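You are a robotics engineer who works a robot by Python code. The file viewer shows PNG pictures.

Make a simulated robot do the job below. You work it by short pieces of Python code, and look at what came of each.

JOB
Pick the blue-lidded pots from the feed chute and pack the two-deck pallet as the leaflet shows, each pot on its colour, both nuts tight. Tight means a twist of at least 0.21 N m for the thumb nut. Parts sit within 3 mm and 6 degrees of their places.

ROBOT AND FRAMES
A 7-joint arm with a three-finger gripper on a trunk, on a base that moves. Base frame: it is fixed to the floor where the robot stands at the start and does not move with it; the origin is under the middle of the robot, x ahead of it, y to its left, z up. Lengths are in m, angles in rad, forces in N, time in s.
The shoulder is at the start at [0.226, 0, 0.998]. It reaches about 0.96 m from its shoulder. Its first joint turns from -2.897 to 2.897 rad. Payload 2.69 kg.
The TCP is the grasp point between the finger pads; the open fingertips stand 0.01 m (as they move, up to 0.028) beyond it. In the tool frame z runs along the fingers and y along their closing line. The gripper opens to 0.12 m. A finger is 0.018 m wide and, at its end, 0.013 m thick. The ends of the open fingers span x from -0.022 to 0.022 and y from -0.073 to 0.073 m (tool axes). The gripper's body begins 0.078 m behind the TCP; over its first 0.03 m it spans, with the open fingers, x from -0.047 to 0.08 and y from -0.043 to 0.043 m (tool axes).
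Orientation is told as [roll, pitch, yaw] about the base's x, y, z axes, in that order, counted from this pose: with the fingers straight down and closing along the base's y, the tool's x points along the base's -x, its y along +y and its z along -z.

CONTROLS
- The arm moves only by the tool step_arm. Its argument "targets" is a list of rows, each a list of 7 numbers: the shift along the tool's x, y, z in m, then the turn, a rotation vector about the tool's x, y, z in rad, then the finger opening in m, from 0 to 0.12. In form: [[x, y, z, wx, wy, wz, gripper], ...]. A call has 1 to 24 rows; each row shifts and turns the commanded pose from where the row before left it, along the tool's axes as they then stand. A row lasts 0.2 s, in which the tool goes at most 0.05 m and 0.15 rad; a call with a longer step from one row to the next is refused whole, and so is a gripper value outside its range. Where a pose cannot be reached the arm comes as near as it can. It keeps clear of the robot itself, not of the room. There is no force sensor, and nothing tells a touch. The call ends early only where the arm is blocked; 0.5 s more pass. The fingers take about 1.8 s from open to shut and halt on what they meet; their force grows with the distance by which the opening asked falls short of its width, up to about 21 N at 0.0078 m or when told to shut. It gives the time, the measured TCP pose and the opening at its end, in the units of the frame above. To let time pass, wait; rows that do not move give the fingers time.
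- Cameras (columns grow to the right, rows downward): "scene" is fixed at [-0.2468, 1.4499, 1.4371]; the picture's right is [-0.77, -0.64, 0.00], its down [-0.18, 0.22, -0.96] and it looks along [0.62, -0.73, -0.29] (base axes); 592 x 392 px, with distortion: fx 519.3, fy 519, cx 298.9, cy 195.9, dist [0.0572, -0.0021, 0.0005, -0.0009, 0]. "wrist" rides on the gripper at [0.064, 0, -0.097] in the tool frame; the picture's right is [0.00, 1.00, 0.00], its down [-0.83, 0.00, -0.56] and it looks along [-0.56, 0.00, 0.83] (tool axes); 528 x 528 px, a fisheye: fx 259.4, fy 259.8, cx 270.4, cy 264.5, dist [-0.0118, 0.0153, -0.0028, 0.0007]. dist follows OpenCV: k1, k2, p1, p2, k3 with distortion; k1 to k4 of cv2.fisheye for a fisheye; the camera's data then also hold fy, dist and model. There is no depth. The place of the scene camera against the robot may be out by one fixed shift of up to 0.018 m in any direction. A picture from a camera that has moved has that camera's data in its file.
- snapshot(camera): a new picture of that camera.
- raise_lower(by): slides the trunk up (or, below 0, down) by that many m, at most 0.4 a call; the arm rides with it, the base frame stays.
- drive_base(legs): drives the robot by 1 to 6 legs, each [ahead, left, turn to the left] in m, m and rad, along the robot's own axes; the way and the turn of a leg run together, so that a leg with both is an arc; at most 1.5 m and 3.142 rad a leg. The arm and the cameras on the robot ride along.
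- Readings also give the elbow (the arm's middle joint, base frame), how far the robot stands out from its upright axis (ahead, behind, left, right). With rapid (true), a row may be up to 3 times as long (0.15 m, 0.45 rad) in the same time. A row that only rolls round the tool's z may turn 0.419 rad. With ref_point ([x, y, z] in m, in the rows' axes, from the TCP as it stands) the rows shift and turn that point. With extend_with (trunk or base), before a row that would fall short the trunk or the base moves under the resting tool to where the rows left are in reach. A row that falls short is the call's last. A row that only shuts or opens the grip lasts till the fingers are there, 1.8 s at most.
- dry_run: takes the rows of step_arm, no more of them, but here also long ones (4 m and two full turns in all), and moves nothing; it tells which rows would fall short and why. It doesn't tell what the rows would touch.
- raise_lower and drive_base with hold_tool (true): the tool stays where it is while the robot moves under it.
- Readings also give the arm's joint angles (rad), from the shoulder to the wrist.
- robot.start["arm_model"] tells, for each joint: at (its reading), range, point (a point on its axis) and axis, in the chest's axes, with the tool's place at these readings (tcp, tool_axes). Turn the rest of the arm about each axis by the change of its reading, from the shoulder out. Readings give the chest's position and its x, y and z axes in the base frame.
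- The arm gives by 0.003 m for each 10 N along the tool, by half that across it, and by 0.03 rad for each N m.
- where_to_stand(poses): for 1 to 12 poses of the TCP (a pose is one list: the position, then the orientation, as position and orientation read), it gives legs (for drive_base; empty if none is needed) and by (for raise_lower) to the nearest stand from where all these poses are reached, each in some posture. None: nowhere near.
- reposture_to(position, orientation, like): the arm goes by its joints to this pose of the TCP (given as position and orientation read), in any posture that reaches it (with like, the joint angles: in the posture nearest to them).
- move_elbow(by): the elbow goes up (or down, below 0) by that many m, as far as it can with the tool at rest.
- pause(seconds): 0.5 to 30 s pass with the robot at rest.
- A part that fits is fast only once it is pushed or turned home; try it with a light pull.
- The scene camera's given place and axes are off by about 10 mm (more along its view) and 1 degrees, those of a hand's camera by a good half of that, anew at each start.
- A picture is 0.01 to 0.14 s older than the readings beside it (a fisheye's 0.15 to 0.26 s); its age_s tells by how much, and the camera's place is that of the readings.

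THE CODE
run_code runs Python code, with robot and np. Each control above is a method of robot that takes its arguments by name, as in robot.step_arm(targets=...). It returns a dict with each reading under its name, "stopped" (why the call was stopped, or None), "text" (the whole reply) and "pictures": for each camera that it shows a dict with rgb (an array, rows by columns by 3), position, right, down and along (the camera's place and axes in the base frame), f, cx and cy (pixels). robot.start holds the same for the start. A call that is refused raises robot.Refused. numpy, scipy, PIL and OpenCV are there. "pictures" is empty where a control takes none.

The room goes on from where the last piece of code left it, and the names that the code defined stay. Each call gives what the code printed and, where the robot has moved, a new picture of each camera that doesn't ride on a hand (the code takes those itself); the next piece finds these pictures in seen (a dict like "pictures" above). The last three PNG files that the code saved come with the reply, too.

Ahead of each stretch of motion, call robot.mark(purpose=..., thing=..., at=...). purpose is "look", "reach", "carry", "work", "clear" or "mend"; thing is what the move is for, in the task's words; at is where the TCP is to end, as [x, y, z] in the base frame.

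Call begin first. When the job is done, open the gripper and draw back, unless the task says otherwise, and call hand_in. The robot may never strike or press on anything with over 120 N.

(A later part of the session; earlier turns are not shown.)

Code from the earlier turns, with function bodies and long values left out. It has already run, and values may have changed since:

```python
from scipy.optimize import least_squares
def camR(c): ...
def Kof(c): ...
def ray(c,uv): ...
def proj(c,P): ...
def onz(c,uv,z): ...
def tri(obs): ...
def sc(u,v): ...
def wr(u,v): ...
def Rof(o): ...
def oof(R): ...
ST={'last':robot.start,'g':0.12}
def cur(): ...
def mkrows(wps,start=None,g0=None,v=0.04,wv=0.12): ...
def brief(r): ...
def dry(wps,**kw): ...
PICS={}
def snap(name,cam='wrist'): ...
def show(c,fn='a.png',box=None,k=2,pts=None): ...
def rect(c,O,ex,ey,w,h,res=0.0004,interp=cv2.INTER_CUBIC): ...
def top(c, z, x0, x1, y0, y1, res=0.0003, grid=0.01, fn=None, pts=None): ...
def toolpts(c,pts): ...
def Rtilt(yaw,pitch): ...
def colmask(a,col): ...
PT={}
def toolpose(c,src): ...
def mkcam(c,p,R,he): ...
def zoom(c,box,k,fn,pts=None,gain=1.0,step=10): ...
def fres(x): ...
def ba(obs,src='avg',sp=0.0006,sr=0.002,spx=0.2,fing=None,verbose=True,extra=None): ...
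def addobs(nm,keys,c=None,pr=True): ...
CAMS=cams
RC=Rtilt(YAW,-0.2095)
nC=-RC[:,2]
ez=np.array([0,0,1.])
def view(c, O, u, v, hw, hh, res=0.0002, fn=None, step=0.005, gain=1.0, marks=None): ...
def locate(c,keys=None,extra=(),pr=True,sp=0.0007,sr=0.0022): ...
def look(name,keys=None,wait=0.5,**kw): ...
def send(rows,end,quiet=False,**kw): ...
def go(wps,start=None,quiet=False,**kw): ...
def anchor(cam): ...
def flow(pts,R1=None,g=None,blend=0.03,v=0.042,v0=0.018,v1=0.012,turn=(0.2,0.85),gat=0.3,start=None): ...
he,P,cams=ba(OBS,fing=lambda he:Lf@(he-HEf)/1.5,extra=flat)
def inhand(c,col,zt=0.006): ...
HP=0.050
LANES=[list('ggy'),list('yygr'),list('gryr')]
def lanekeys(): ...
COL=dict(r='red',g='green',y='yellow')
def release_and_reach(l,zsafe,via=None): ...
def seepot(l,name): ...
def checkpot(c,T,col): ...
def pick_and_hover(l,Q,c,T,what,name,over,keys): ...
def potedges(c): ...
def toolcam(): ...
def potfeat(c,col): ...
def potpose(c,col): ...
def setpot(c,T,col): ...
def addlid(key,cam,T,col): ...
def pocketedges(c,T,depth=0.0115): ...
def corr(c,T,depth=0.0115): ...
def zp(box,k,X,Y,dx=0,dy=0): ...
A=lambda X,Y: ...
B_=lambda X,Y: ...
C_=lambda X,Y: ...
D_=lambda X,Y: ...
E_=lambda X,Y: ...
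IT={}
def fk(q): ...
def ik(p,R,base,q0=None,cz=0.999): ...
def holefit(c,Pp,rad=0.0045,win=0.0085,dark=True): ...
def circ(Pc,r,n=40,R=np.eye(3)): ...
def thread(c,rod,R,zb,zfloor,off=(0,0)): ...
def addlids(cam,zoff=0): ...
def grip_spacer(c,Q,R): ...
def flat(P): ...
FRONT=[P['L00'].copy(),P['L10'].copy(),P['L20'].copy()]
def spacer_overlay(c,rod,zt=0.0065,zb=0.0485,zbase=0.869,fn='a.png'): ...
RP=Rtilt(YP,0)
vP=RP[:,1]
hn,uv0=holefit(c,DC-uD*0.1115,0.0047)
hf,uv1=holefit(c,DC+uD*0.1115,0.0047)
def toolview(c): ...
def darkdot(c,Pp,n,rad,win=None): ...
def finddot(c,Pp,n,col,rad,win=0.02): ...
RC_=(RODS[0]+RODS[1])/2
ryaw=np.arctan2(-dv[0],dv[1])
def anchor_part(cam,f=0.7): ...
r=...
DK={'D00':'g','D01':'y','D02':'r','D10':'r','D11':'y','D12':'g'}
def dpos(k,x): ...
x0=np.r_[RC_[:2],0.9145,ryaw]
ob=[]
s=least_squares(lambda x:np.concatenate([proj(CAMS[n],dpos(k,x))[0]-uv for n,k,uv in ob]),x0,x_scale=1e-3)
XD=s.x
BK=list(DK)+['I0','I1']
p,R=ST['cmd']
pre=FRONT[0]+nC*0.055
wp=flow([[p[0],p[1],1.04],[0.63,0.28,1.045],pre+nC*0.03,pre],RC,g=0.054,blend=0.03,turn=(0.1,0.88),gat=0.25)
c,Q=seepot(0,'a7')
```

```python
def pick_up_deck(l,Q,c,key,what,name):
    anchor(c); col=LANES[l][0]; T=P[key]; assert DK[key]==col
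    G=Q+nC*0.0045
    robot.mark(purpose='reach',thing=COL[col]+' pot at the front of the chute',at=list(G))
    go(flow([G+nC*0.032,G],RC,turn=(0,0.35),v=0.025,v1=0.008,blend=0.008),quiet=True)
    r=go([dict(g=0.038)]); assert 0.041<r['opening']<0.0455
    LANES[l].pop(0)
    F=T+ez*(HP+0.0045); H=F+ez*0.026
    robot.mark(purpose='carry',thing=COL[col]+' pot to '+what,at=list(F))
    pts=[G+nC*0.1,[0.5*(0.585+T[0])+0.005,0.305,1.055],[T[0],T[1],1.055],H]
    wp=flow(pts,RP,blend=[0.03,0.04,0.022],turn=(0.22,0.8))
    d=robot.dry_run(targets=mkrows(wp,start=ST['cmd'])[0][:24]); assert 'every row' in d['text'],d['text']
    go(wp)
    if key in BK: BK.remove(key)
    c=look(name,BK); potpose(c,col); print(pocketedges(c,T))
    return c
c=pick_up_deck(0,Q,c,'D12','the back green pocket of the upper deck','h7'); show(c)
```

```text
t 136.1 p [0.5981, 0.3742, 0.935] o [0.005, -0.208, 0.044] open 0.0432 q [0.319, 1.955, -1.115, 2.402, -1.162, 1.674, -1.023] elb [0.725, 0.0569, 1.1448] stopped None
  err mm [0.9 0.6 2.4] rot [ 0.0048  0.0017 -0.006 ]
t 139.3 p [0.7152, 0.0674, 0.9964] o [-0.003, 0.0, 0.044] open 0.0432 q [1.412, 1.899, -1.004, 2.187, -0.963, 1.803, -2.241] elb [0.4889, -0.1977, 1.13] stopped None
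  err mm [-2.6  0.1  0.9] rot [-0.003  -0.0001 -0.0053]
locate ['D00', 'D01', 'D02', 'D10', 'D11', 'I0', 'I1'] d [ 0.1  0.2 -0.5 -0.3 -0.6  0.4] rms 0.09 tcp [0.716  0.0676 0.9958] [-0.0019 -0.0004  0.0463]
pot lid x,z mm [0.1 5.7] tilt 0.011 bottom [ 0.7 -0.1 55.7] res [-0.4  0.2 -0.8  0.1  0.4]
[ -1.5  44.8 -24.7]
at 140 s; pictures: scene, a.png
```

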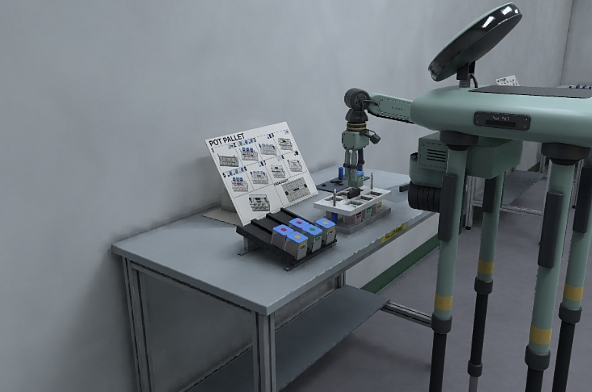

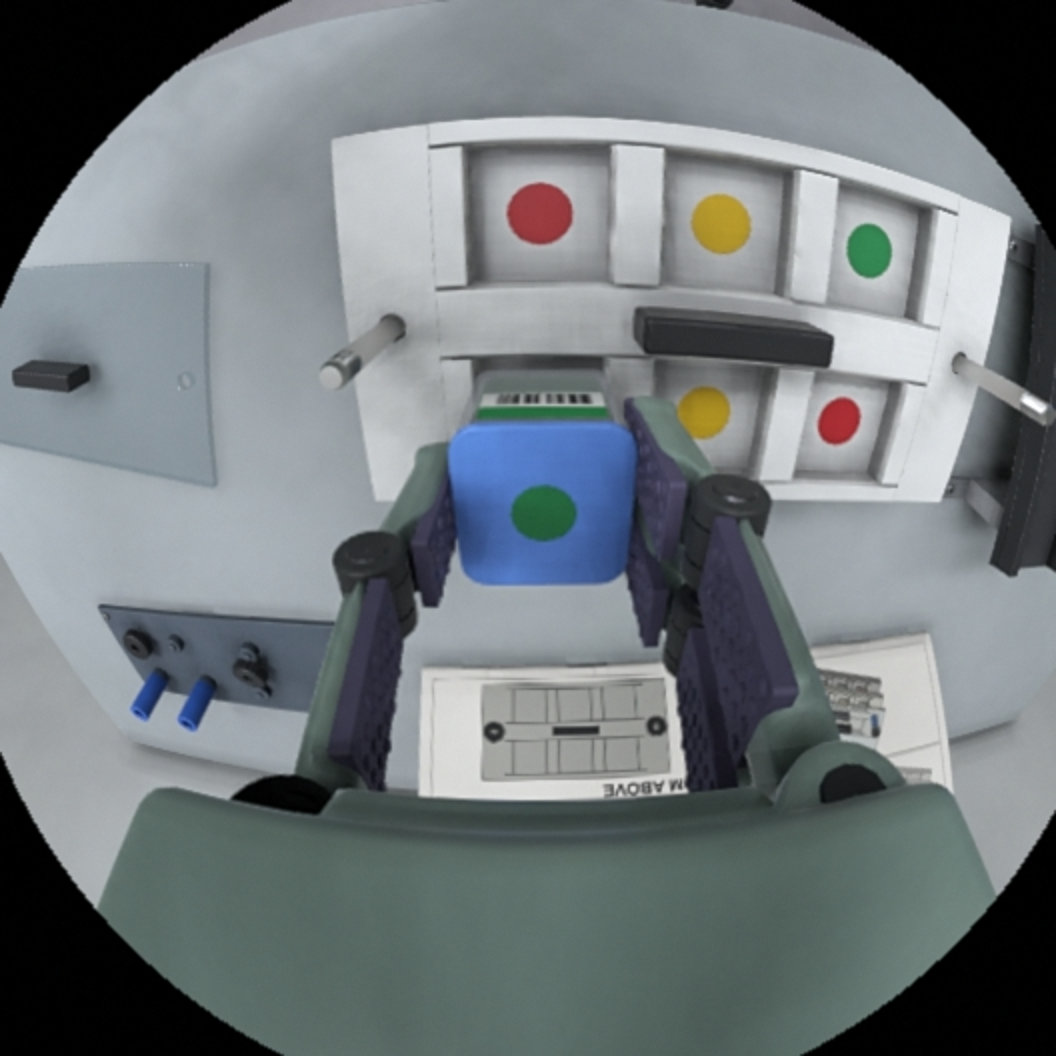

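```python
def setpot(c,T,col):
    bot,tilt=potpose(c,col); anchor_part(c,0.8)
    F=T-RP@bot-ez*0.0008
    go([dict(p=F+ez*0.017,R=RP),dict(p=F+ez*0.011),dict(p=F+ez*0.005),dict(p=F,n=2)])
    return ST['last']['position'][2]-F[2]<0.004
ok=setpot(CAMS['h7'],P['D12'],'g'); assert ok
release_and_reach(0,1.045,[[0.64,0.29,1.045]])
c,Q=seepot(0,'a8'); show(c,'b.png')
assert np.linalg.norm(Q-FRONT[0])<0.0045
c=pick_up_deck(0,Q,c,'D11','the back yellow pocket of the upper deck','h8'); show(c)
```

```text
pot lid x,z mm [0.1 5.7] tilt 0.011 bottom [ 0.7 -0.1 55.7] res [-0.4  0.2 -0.8  0.1  0.4]
t 141.1 p [0.719, 0.0674, 0.9727] o [-0.002, 0.0, 0.044] open 0.0432 q [1.408, 1.864, -1.052, 2.227, -1.012, 1.772, -2.229] elb [0.4923, -0.199, 1.1191] stopped None
  err mm [ 0.6 -0.1  2.8] rot [-0.002  -0.0001 -0.0053]
t 144.7 p [0.5877, 0.3765, 0.9825] o [0.006, -0.206, 0.044] open 0.0546 q [0.312, 2.018, -1.002, 2.325, -1.045, 1.73, -1.037] elb [0.7172, 0.0594, 1.1684] stopped None
  err mm [1.1 0.2 0.4] rot [ 0.0057  0.0038 -0.0058]
locate ['D00', 'D10', 'I0'] d [-0.6  0.  -0.3  0.3  0.1  0.4] rms 0.15 tcp [0.5863 0.3759 0.983 ] [ 0.0078 -0.2057  0.0465]
front pot off (u,v) mm [-0.   1.9] r 0.00728918968073944
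t 147.5 p [0.5979, 0.3793, 0.9336] o [0.0, -0.208, 0.054] open 0.0435 q [0.307, 1.972, -1.134, 2.393, -1.166, 1.658, -1.031] elb [0.7278, 0.0646, 1.1515] stopped None
  err mm [0.9 0.6 0.9] rot [-0.0001  0.0015  0.003 ]
t 150.6 p [0.7158, 0.1286, 1.0004] o [-0.002, -0.001, 0.051] open 0.0435 q [1.222, 1.899, -0.986, 2.203, -0.949, 1.805, -2.035] elb [0.5517, -0.1741, 1.1303] stopped None
  err mm [ 1.1 -0.5  4.9] rot [-0.0019 -0.0011  0.0017]
locate ['D00', 'D01', 'D02', 'D10', 'I0', 'I1'] d [-0.8  0.4 -0.8  0.1 -1.   0.1] rms 0.15 tcp [0.7149 0.1301 0.9979] [-0.0023 -0.0021  0.0531]
pot lid x,z mm [0.  4.5] tilt 0.001 bottom [ 0.1 -0.2 54.5] res [-0.1 -0.8  1.2  0.8 -0.5]
[ -0.2  47.3 -26.8]
at 151 s; pictures: scene, b.png, a.png
```

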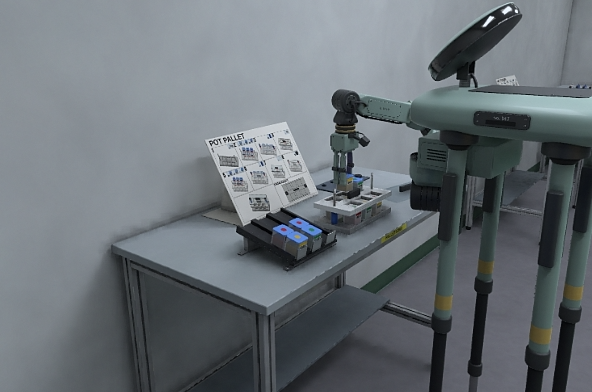

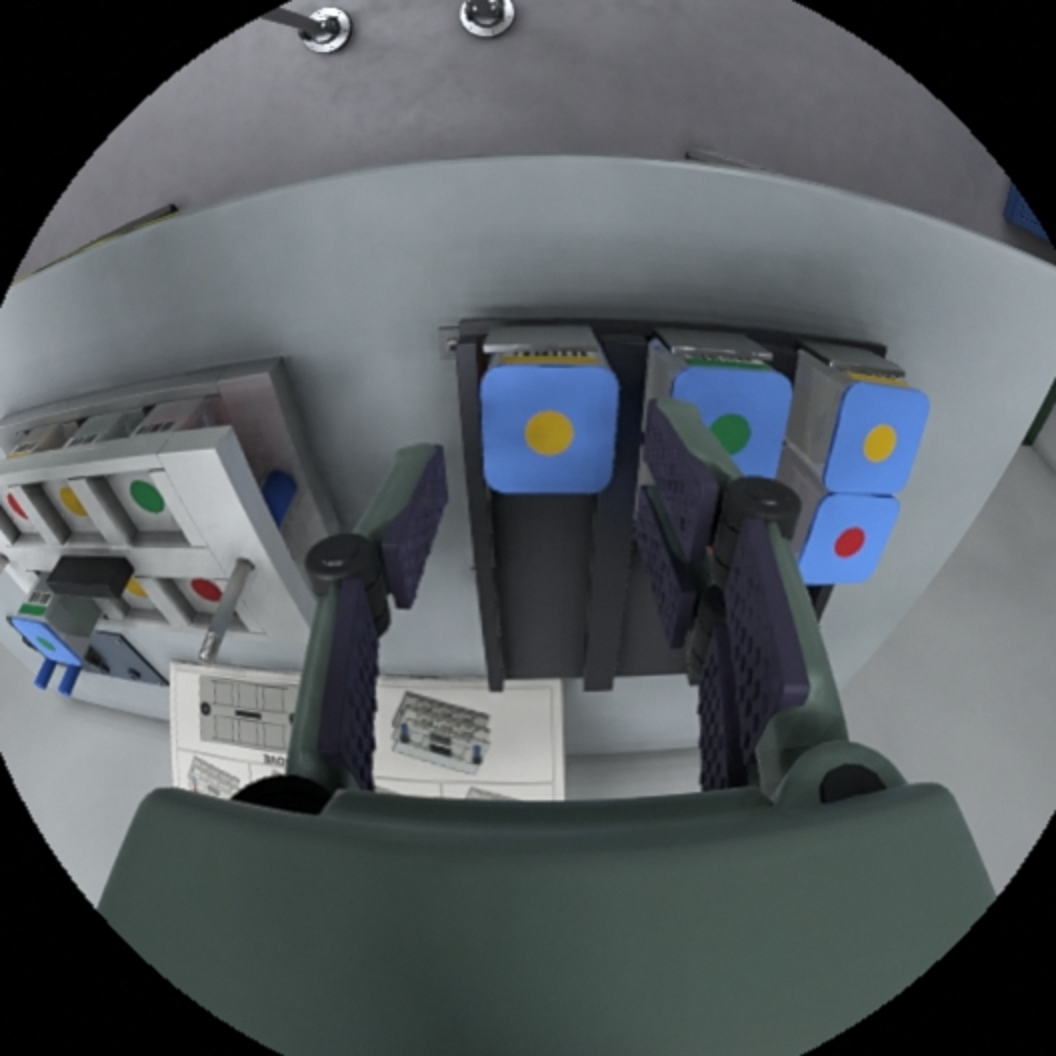

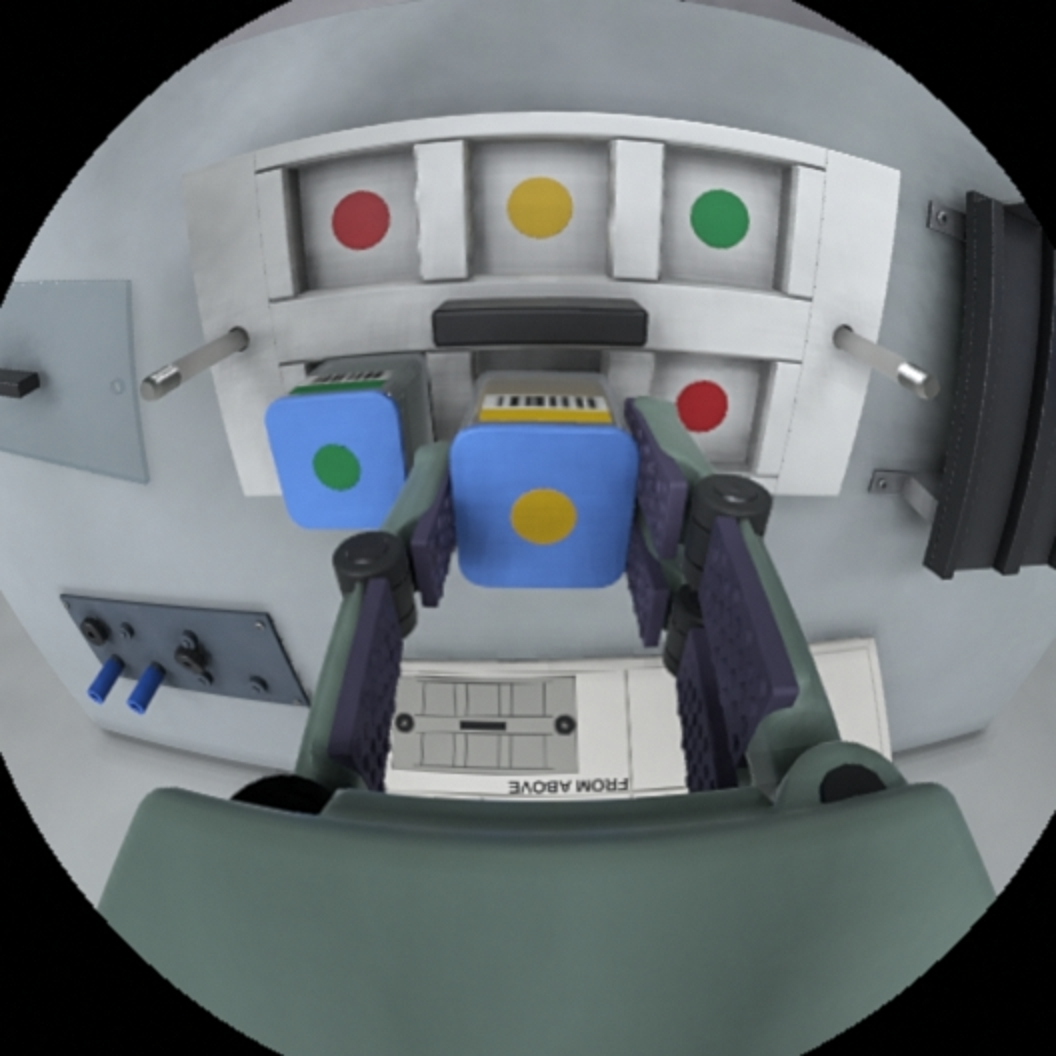

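```python
addlid('U12',CAMS['h8'],P['D12'],'g')
ok=setpot(CAMS['h8'],P['D11'],'y'); assert ok
release_and_reach(1,1.045,[[0.64,0.31,1.045]])
c,Q=seepot(1,'a9'); show(c,'b.png')
assert np.linalg.norm(Q-FRONT[1])<0.0045
c=pick_up_deck(1,Q,c,'D00','the front green pocket of the upper deck','h9'); show(c)
```

```text
U12 lid offset [ 0.3 -0.1]
pot lid x,z mm [0.  4.5] tilt 0.001 bottom [ 0.1 -0.2 54.5] res [-0.1 -0.8  1.2  0.8 -0.5]
t 152.4 p [0.7161, 0.1296, 0.9718] o [0.0, -0.003, 0.049] open 0.0435 q [1.232, 1.866, -1.042, 2.257, -1.0, 1.761, -2.03] elb [0.5488, -0.1787, 1.1187] stopped None
  err mm [1.4 0.3 3.1] rot [ 0.0001 -0.003  -0.0003]
t 156.1 p [0.5839, 0.4426, 0.9827] o [-0.007, -0.207, 0.047] open 0.0535 q [0.086, 2.037, -1.138, 2.161, -1.121, 1.751, -1.009] elb [0.7245, 0.1337, 1.1704] stopped None
  err mm [0.5 0.7 0.6] rot [-0.007   0.0022 -0.0054]
locate ['I0', 'I1'] d [-0.1  0.  -0.3  1.3  1.4 -0.2] rms 0.07 tcp [0.5846 0.4425 0.9825] [-0.0052 -0.2059  0.049 ]
front pot off (u,v) mm [0.4 1.8] r 0.007364781368494107
t 158.8 p [0.5965, 0.4455, 0.9321] o [-0.001, -0.212, 0.054] open 0.0433 q [0.087, 1.97, -1.239, 2.231, -1.236, 1.688, -0.995] elb [0.7339, 0.1361, 1.1441] stopped None
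  err mm [ 2.4  1.2 -0.7] rot [-0.0008 -0.0025  0.0028]
t 161.7 p [0.6383, 0.1877, 0.9928] o [0.004, -0.004, 0.049] open 0.0433 q [1.07, 1.854, -0.836, 2.377, -0.827, 1.813, -1.676] elb [0.5907, -0.1553, 1.1184] stopped None
  err mm [-1.5  0.4 -2.7] rot [ 0.0042 -0.0038 -0.0003]
locate ['D01', 'D02', 'I1', 'U12'] d [ 0.1 -0.4  0.3 -1.  -0.7  0.2] rms 0.41 tcp [0.6389 0.1875 0.9931] [ 0.0033 -0.0036  0.0519]
pot lid x,z mm [0.7 4.1] tilt 0.010 bottom [ 1.2 -0.1 54.1] res [ 0.   0.8 -0.6 -0.4  0.1]
[  0.   47.  -24.7]
at 162 s; pictures: scene, b.png, a.png
```

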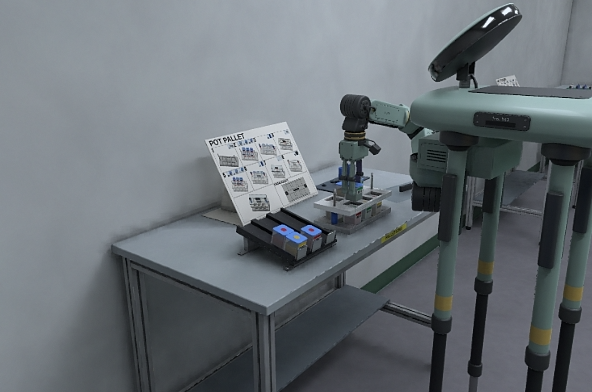

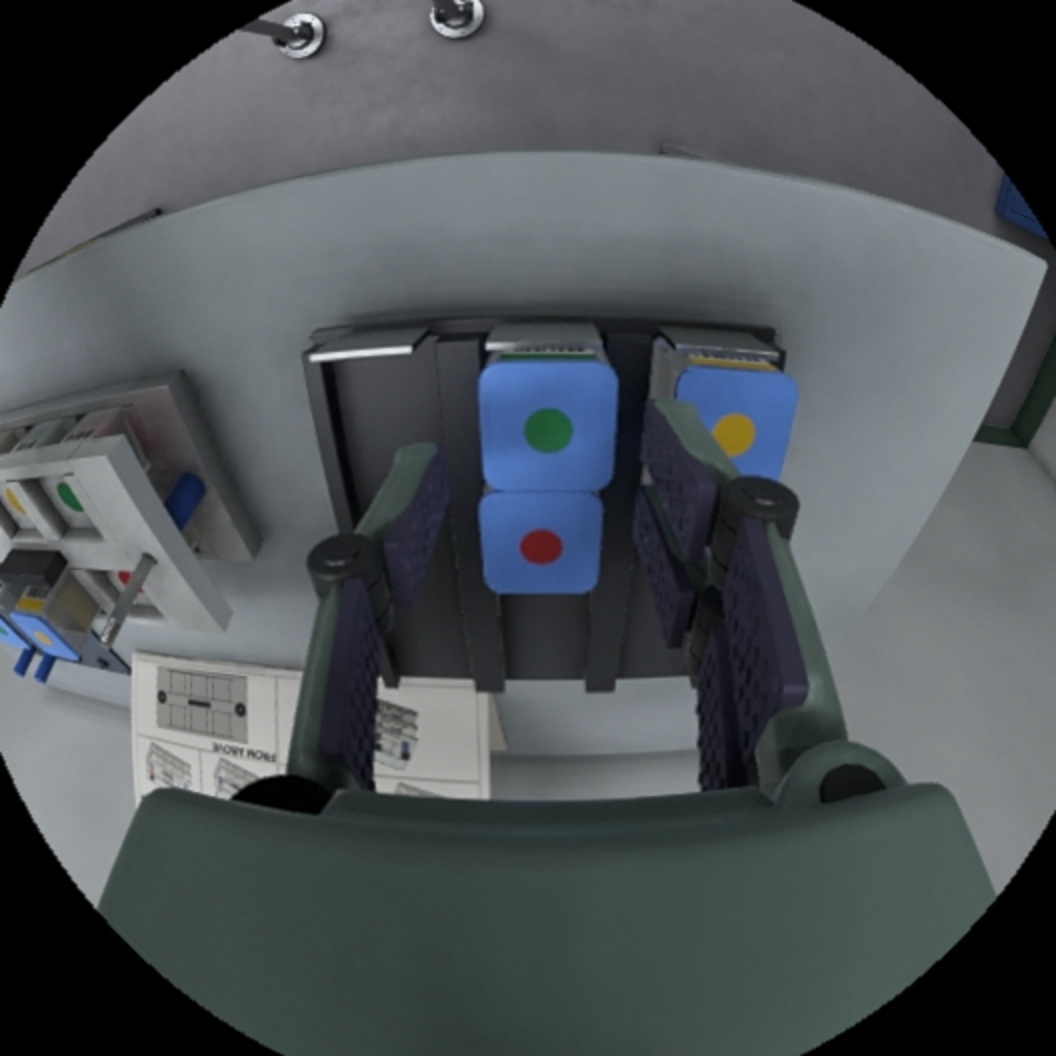

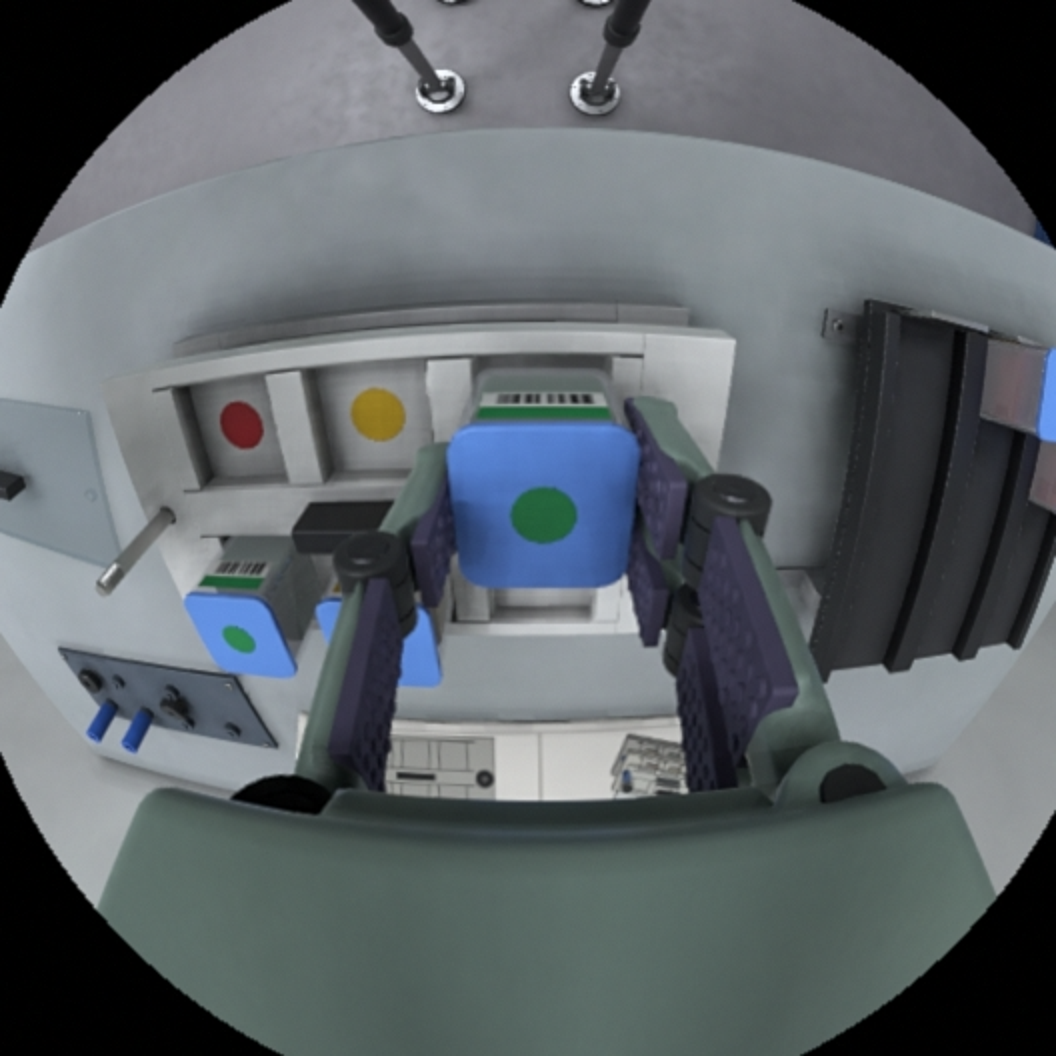

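```python
ok=setpot(CAMS['h9'],P['D00'],'g'); assert ok
release_and_reach(1,1.04,[[0.61,0.31,1.045]])
c,Q=seepot(1,'a10'); show(c,'b.png')
assert np.linalg.norm(Q-FRONT[1])<0.0045
c=pick_up_deck(1,Q,c,'D10','the back red pocket of the upper deck','h10'); show(c)
```

```text
pot lid x,z mm [0.7 4.1] tilt 0.010 bottom [ 1.2 -0.1 54.1] res [ 0.   0.8 -0.6 -0.4  0.1]
t 163.4 p [0.6405, 0.1878, 0.9697] o [0.004, -0.003, 0.049] open 0.0433 q [1.075, 1.824, -0.895, 2.426, -0.887, 1.778, -1.674] elb [0.5968, -0.1599, 1.1068] stopped None
  err mm [-0.5  0.3  1.4] rot [ 0.0041 -0.0028 -0.0003]
t 166.8 p [0.584, 0.4412, 0.9816] o [-0.004, -0.21, 0.045] open 0.0543 q [0.089, 2.04, -1.14, 2.166, -1.121, 1.742, -1.005] elb [0.722, 0.1328, 1.1716] stopped None
  err mm [ 0.6 -0.7 -0.5] rot [-0.0039 -0.0007 -0.0068]
locate ['I0', 'I1'] d [ 0.   0.   0.2 -0.4 -0.6  0.1] rms 0.06 tcp [0.585  0.4417 0.9818] [-0.0018 -0.209   0.0469]
front pot off (u,v) mm [0.5 2.6] r 0.007363052343615604
t 169.8 p [0.5939, 0.4456, 0.9334] o [-0.001, -0.21, 0.054] open 0.0433 q [0.091, 1.986, -1.244, 2.229, -1.223, 1.67, -0.998] elb [0.7332, 0.1318, 1.1517] stopped None
  err mm [-0.4  0.5  0.6] rot [-0.001  -0.0006  0.0028]
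t 172.9 p [0.712, 0.1911, 0.9965] o [0.002, 0.002, 0.051] open 0.0433 q [1.009, 1.88, -0.988, 2.196, -0.962, 1.819, -1.834] elb [0.6117, -0.1395, 1.1225] stopped None
  err mm [0.5 0.2 1. ] rot [0.0019 0.0021 0.0017]
locate ['D01', 'D02', 'I1', 'U12'] d [-0.1  0.4 -0.6  0.8 -1.   0.9] rms 0.58 tcp [0.7114 0.1918 0.9954] [0.0025 0.0014 0.0548]
pot lid x,z mm [0.4 4.8] tilt 0.014 bottom [ 1.2 -0.2 54.8] res [-0.1 -0.2  0.3  0.4 -0.1]
[ -0.1  47.2 -24.7]
at 173 s; pictures: scene, b.png, a.png
```

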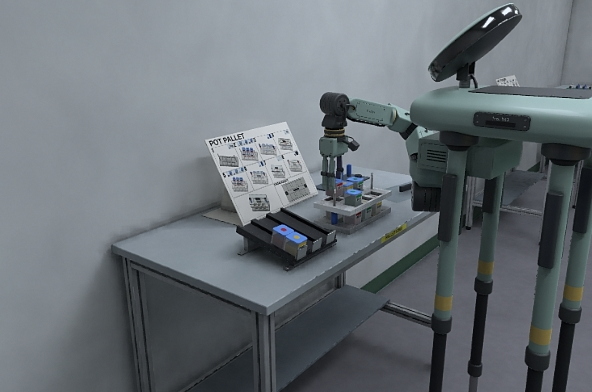

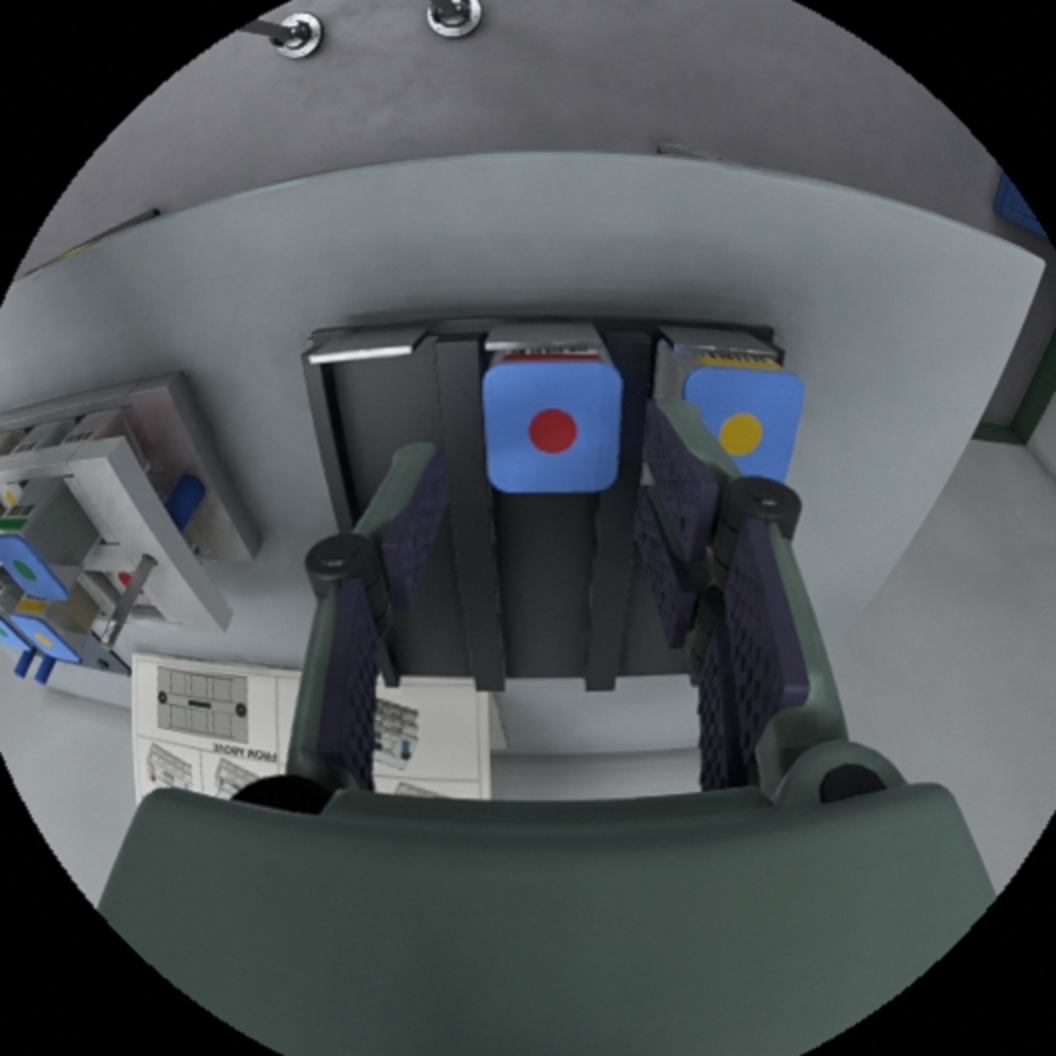

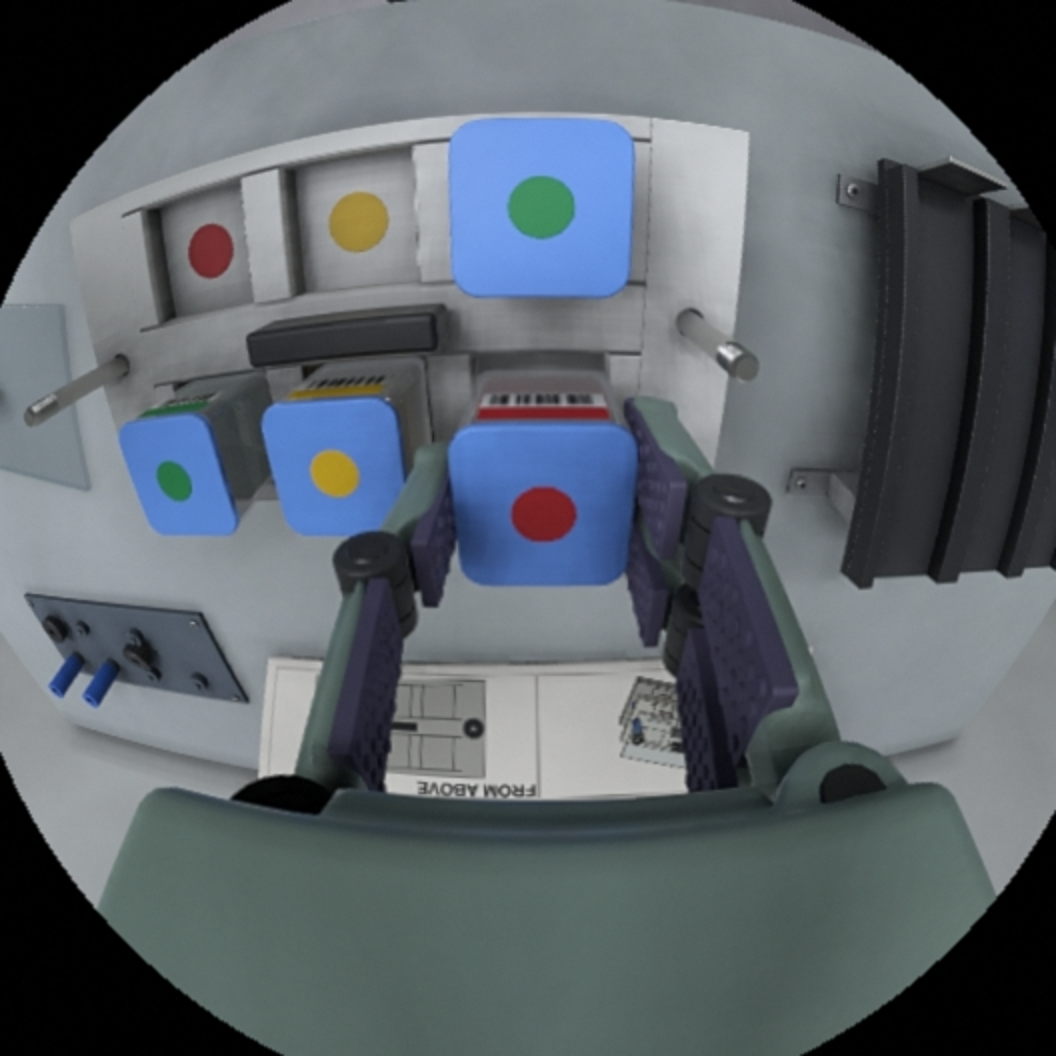

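```python
BK.remove('U12'); c=CAMS['h10']=locate(PICS['h10'],BK); print(pocketedges(c,P['D10']))
for k in ('00','11','12'): addlid('U'+k,c,P['D'+k],DK['D'+k]); PT['U'+k]['sd']=0.8
print(tri([(CAMS[n],finddot(CAMS[n],PT['U12']['P'],ez,'g',0.0076)[0]) for n in ('h8','h9','h10')]),P['D12']+ez*HP)
ok=setpot(c,P['D10'],'r'); assert ok
release_and_reach(2,1.045,[[0.64,0.36,1.045]])
c,Q=seepot(2,'a11'); show(c,'b.png')
assert np.linalg.norm(Q-FRONT[2])<0.0045
c=pick_up_deck(2,Q,c,'D01','the front yellow pocket of the upper deck','h11'); show(c)
```

```text
locate ['D01', 'D02', 'I1'] d [-0.   0.5 -0.1  0.8 -0.5  0.5] rms 0.09 tcp [0.7115 0.1919 0.9959] [0.0025 0.0019 0.0543]
[  0.   47.4 -24.6]
U00 lid offset [0.9 0.5]
U11 lid offset [0.9 0.2]
U12 lid offset [ 0.7 -2. ]
(array([0.7173, 0.0674, 0.9665]), [array([-0.8, -0. ]), array([0.2, 0.6]), array([ 0.5, -0.6])]) [0.7178 0.0673 0.965 ]
pot lid x,z mm [0.4 4.8] tilt 0.014 bottom [ 1.2 -0.2 54.8] res [-0.1 -0.2  0.3  0.4 -0.1]
t 174.7 p [0.715, 0.1905, 0.9712] o [0.002, 0.002, 0.051] open 0.0433 q [1.011, 1.845, -1.035, 2.238, -1.011, 1.789, -1.826] elb [0.6135, -0.1453, 1.1086] stopped None
  err mm [ 2.3 -0.6  2.2] rot [0.0019 0.0021 0.0017]
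t 178.4 p [0.5811, 0.5079, 0.9829] o [-0.001, -0.211, 0.044] open 0.0544 q [-0.119, 2.021, -1.246, 1.99, -1.204, 1.773, -1.004] elb [0.7185, 0.2004, 1.1639] stopped None
  err mm [ 1.1 -0.2  0.8] rot [-0.0009 -0.0015 -0.0072]
locate ['I0', 'I1'] d [-0.   0.  -0.1  0.4  0.3 -0.2] rms 0.06 tcp [0.5811 0.5079 0.9829] [-0.0001 -0.2088  0.0477]
front pot off (u,v) mm [0.5 0.9] r 0.007350071692379126
t 181.4 p [0.5919, 0.509, 0.9334] o [0.0, -0.208, 0.054] open 0.0433 q [-0.105, 1.96, -1.333, 2.054, -1.293, 1.702, -0.998] elb [0.7301, 0.199, 1.1383] stopped None
  err mm [ 0.9 -0.6  0.6] rot [-0.0001  0.0015  0.003 ]
t 184.8 p [0.6441, 0.1244, 0.9934] o [0.002, -0.002, 0.05] open 0.0433 q [1.314, 1.831, -0.831, 2.386, -0.833, 1.831, -1.916] elb [0.5214, -0.1931, 1.1095] stopped None
  err mm [ 1.2 -1.1 -2.1] rot [ 0.0021 -0.0019  0.0007]
locate ['D02', 'I0', 'I1', 'U11'] d [-0.   0.6  0.1  0.4 -0.3  1.2] rms 0.17 tcp [0.6438 0.1261 0.9938] [ 0.0019 -0.0031  0.0532]
pot lid x,z mm [0.5 3.5] tilt 0.001 bottom [ 0.5 -0.2 53.5] res [ 0.1 -0.4  1.3  0.5 -0.7]
[  0.1  46.8 -24.8]
at 185 s; pictures: scene, b.png, a.png
```

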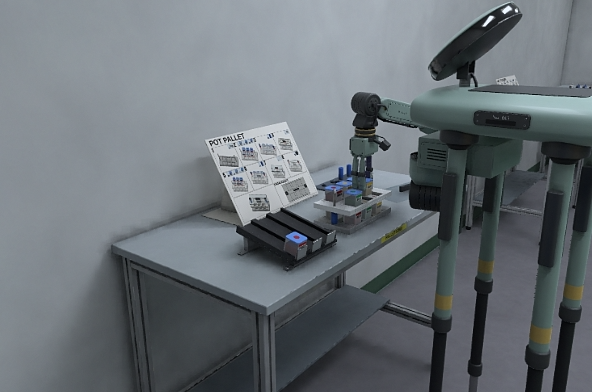

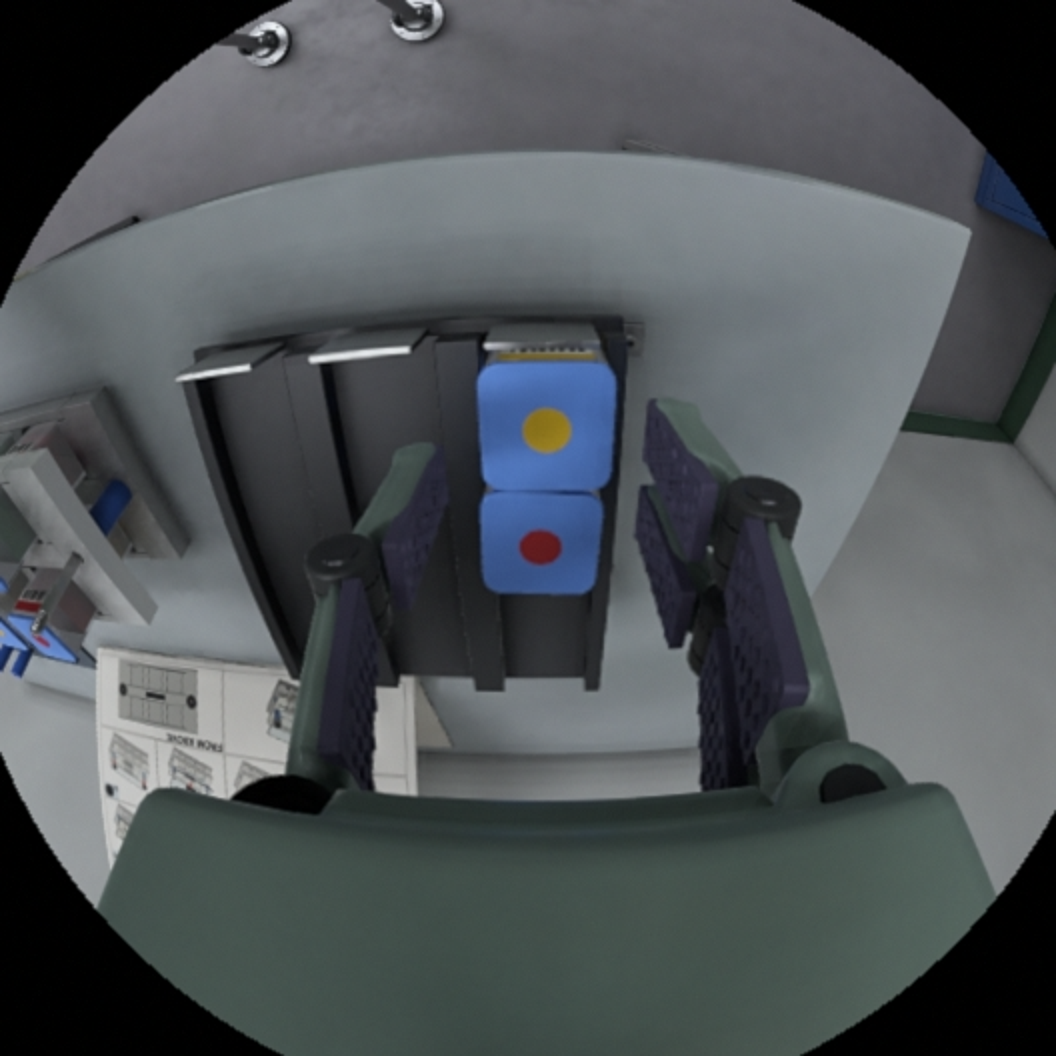

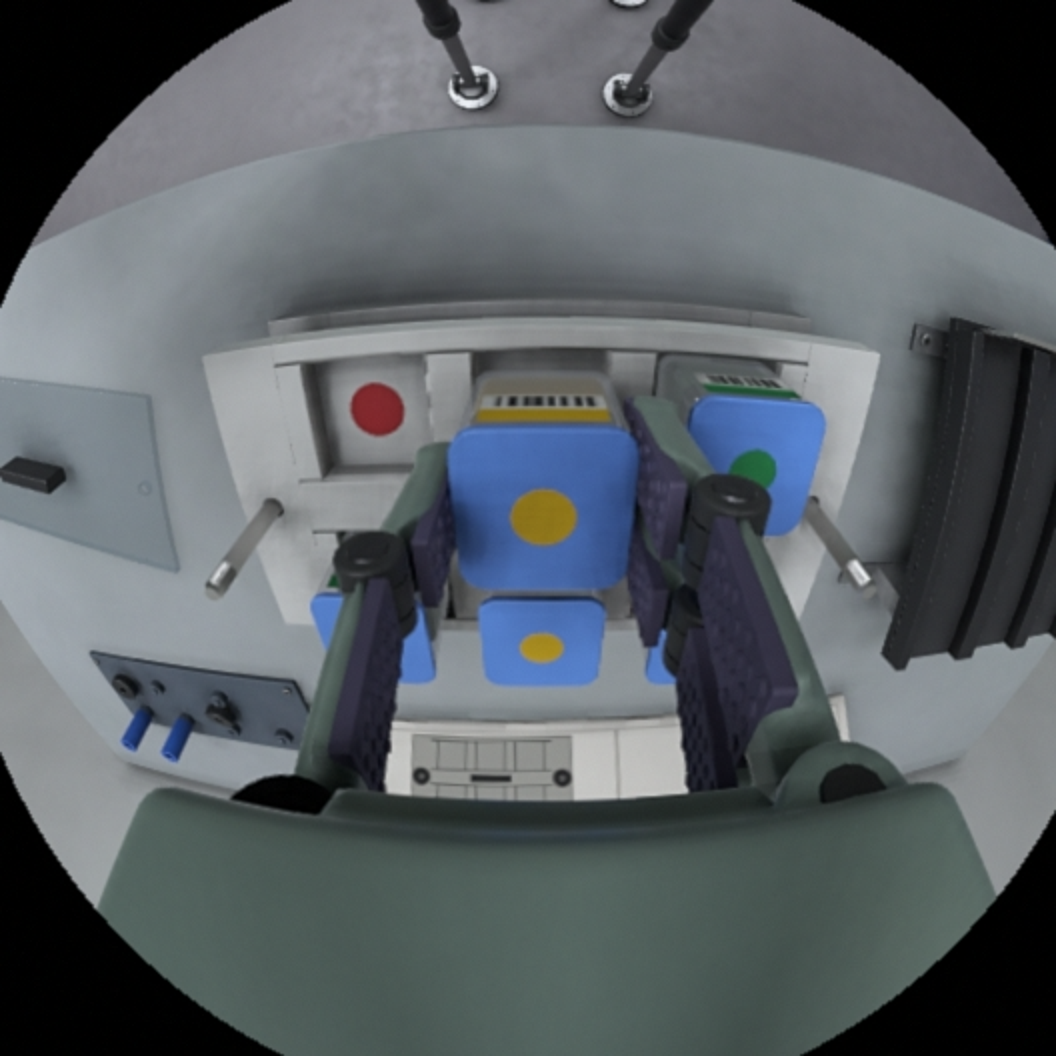

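```python
ok=setpot(CAMS['h11'],P['D01'],'y'); assert ok
release_and_reach(2,1.045,[[0.61,0.33,1.045]])
c,Q=seepot(2,'a12'); show(c,'b.png')
assert np.linalg.norm(Q-FRONT[2])<0.0045
c=pick_up_deck(2,Q,c,'D02','the front red pocket of the upper deck','h12'); show(c)
```

```text
pot lid x,z mm [0.5 3.5] tilt 0.001 bottom [ 0.5 -0.2 53.5] res [ 0.1 -0.4  1.3  0.5 -0.7]
t 186.6 p [0.6443, 0.125, 0.9698] o [0.002, -0.002, 0.05] open 0.0433 q [1.37, 1.854, -0.897, 2.442, -0.867, 1.742, -1.958] elb [0.5016, -0.1971, 1.1193] stopped None
  err mm [ 0.8 -0.7  2.1] rot [ 0.0021 -0.0019  0.0007]
t 190.6 p [0.5799, 0.507, 0.9819] o [0.0, -0.207, 0.046] open 0.0544 q [-0.115, 2.032, -1.253, 1.993, -1.197, 1.756, -1.009] elb [0.72, 0.1984, 1.169] stopped None
  err mm [-0.1 -1.1 -0.2] rot [-0.0001  0.0025 -0.005 ]
locate ['I0', 'I1'] d [ 0.1  0.1  0.1 -0.3 -0.5  0.6] rms 0.06 tcp [0.58   0.5078 0.9813] [ 0.0013 -0.2068  0.0498]
front pot off (u,v) mm [0.5 0.6] r 0.007402717744545
t 193.3 p [0.5915, 0.5104, 0.9331] o [-0.004, -0.211, 0.049] open 0.0433 q [-0.108, 1.977, -1.344, 2.047, -1.283, 1.693, -0.998] elb [0.7292, 0.2011, 1.1484] stopped None
  err mm [0.5 1.2 0.3] rot [-0.0038 -0.0017 -0.0028]
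t 197.1 p [0.6468, 0.0627, 0.9971] o [-0.003, 0.0, 0.048] open 0.0433 q [1.583, 1.878, -0.859, 2.349, -0.838, 1.803, -2.218] elb [0.4275, -0.2064, 1.1254] stopped None
  err mm [ 0.7 -1.   1.6] rot [-0.003  -0.0001 -0.0013]
locate ['I0', 'I1', 'U00', 'U12'] d [-0.1 -0.3 -0.4 -0.1 -1.   1.3] rms 0.29 tcp [0.6467 0.0632 0.997 ] [-0.0022 -0.0022  0.0522]
pot lid x,z mm [0.4 4.8] tilt 0.022 bottom [ 1.5 -0.2 54.8] res [-0.3  0.2  0.3  0.6 -0.3]
[ -1.7  44.7 -24.5]
at 198 s; pictures: scene, b.png, a.png
```

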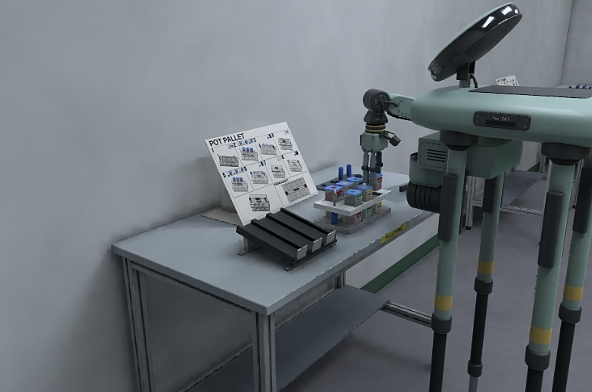

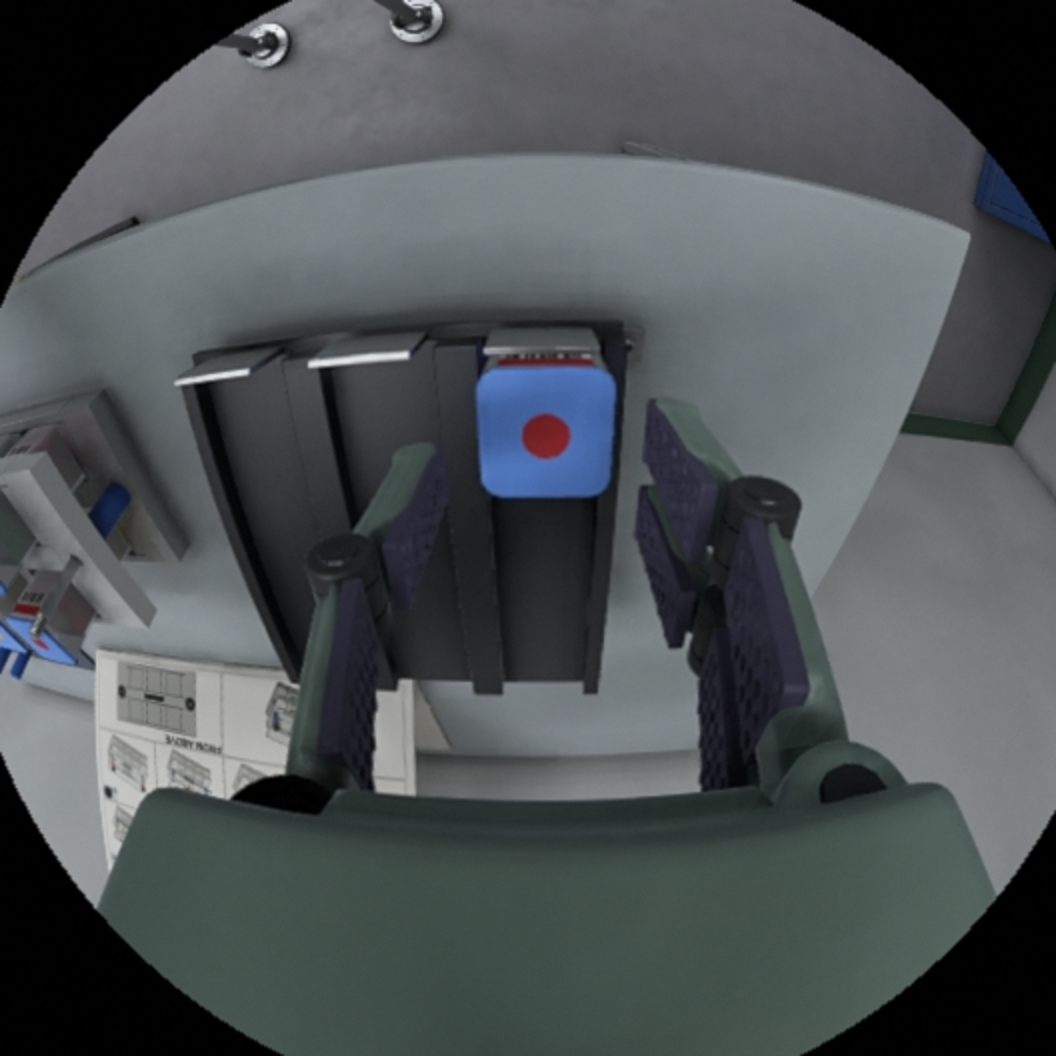

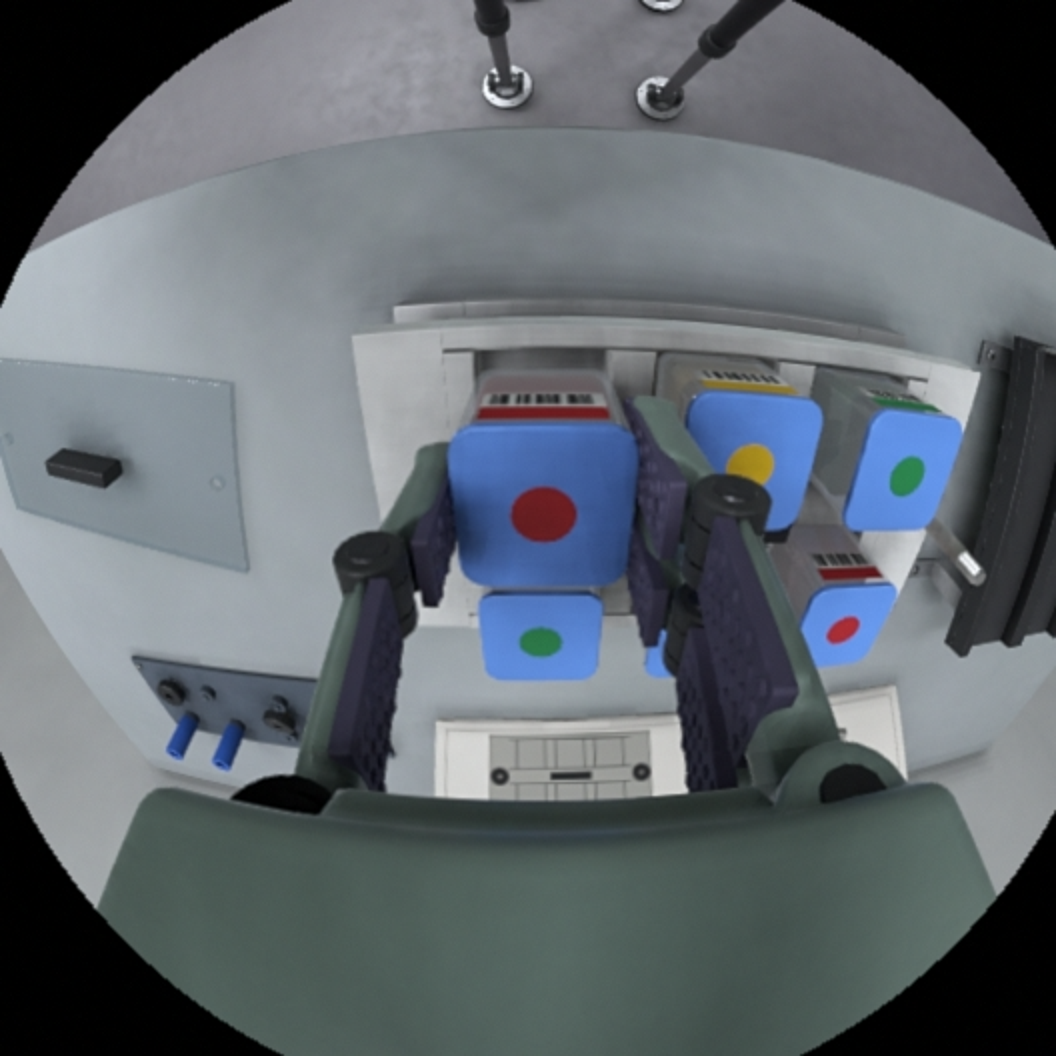

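```python
ok=setpot(CAMS['h12'],P['D02']-vP*0.0004,'r'); assert ok
release_and_reach(None,None)
p,R=ST['cmd']; RS3=Rtilt(-0.6,0)
robot.mark(purpose='reach',thing='third blue spacer',at=list(IT['S3']+ez*0.007))
wp=flow([[p[0],p[1],1.045],[0.80,0.0,1.04],[0.94,-0.06,1.0]],RS3,g=0.032,blend=0.03,turn=(0.2,0.95),gat=0.3)
assert 'every row' in dry(wp,start=ST['cmd'])['text']
go(wp)
r=robot.drive_base(legs=[[0.0,-0.16,0]]); ST['last']=r; brief(r); print(r['robot x, y, heading'])
c=look('s4',['I0','I1']); anchor(c); show(c,pts=proj(c,[IT[k] for k in ('S3','S4','N1','N2')]))
```

```text
pot lid x,z mm [0.4 4.8] tilt 0.022 bottom [ 1.5 -0.2 54.8] res [-0.3  0.2  0.3  0.6 -0.3]
t 198.9 p [0.6486, 0.0652, 0.9697] o [-0.005, -0.002, 0.048] open 0.0433 q [1.58, 1.843, -0.913, 2.405, -0.895, 1.77, -2.203] elb [0.4321, -0.2116, 1.1139] stopped None
  err mm [1.  1.7 0.7] rot [-0.0049 -0.0022 -0.0013]
12 every row is in reach
t 202.5 p [0.9387, -0.0603, 1.0019] o [-0.003, 0.005, -0.603] open 0.0321 q [1.049, 1.953, -1.403, 1.302, -1.232, 1.827, -2.208] elb [0.605, -0.1385, 1.1358] stopped None
  err mm [-1.3 -0.3  1.9] rot [ 0.0004  0.0058 -0.003 ]
t 204.6 p [0.9413, -0.2203, 1.0025] o [-0.004, 0.002, -0.605] open 0.0321 q [1.049, 1.953, -1.403, 1.302, -1.236, 1.826, -2.21] elb [0.6027, -0.3004, 1.1377] stopped None
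[0.18, -0.0309, 0.002]
at 205 s; pictures: scene, a.png
```

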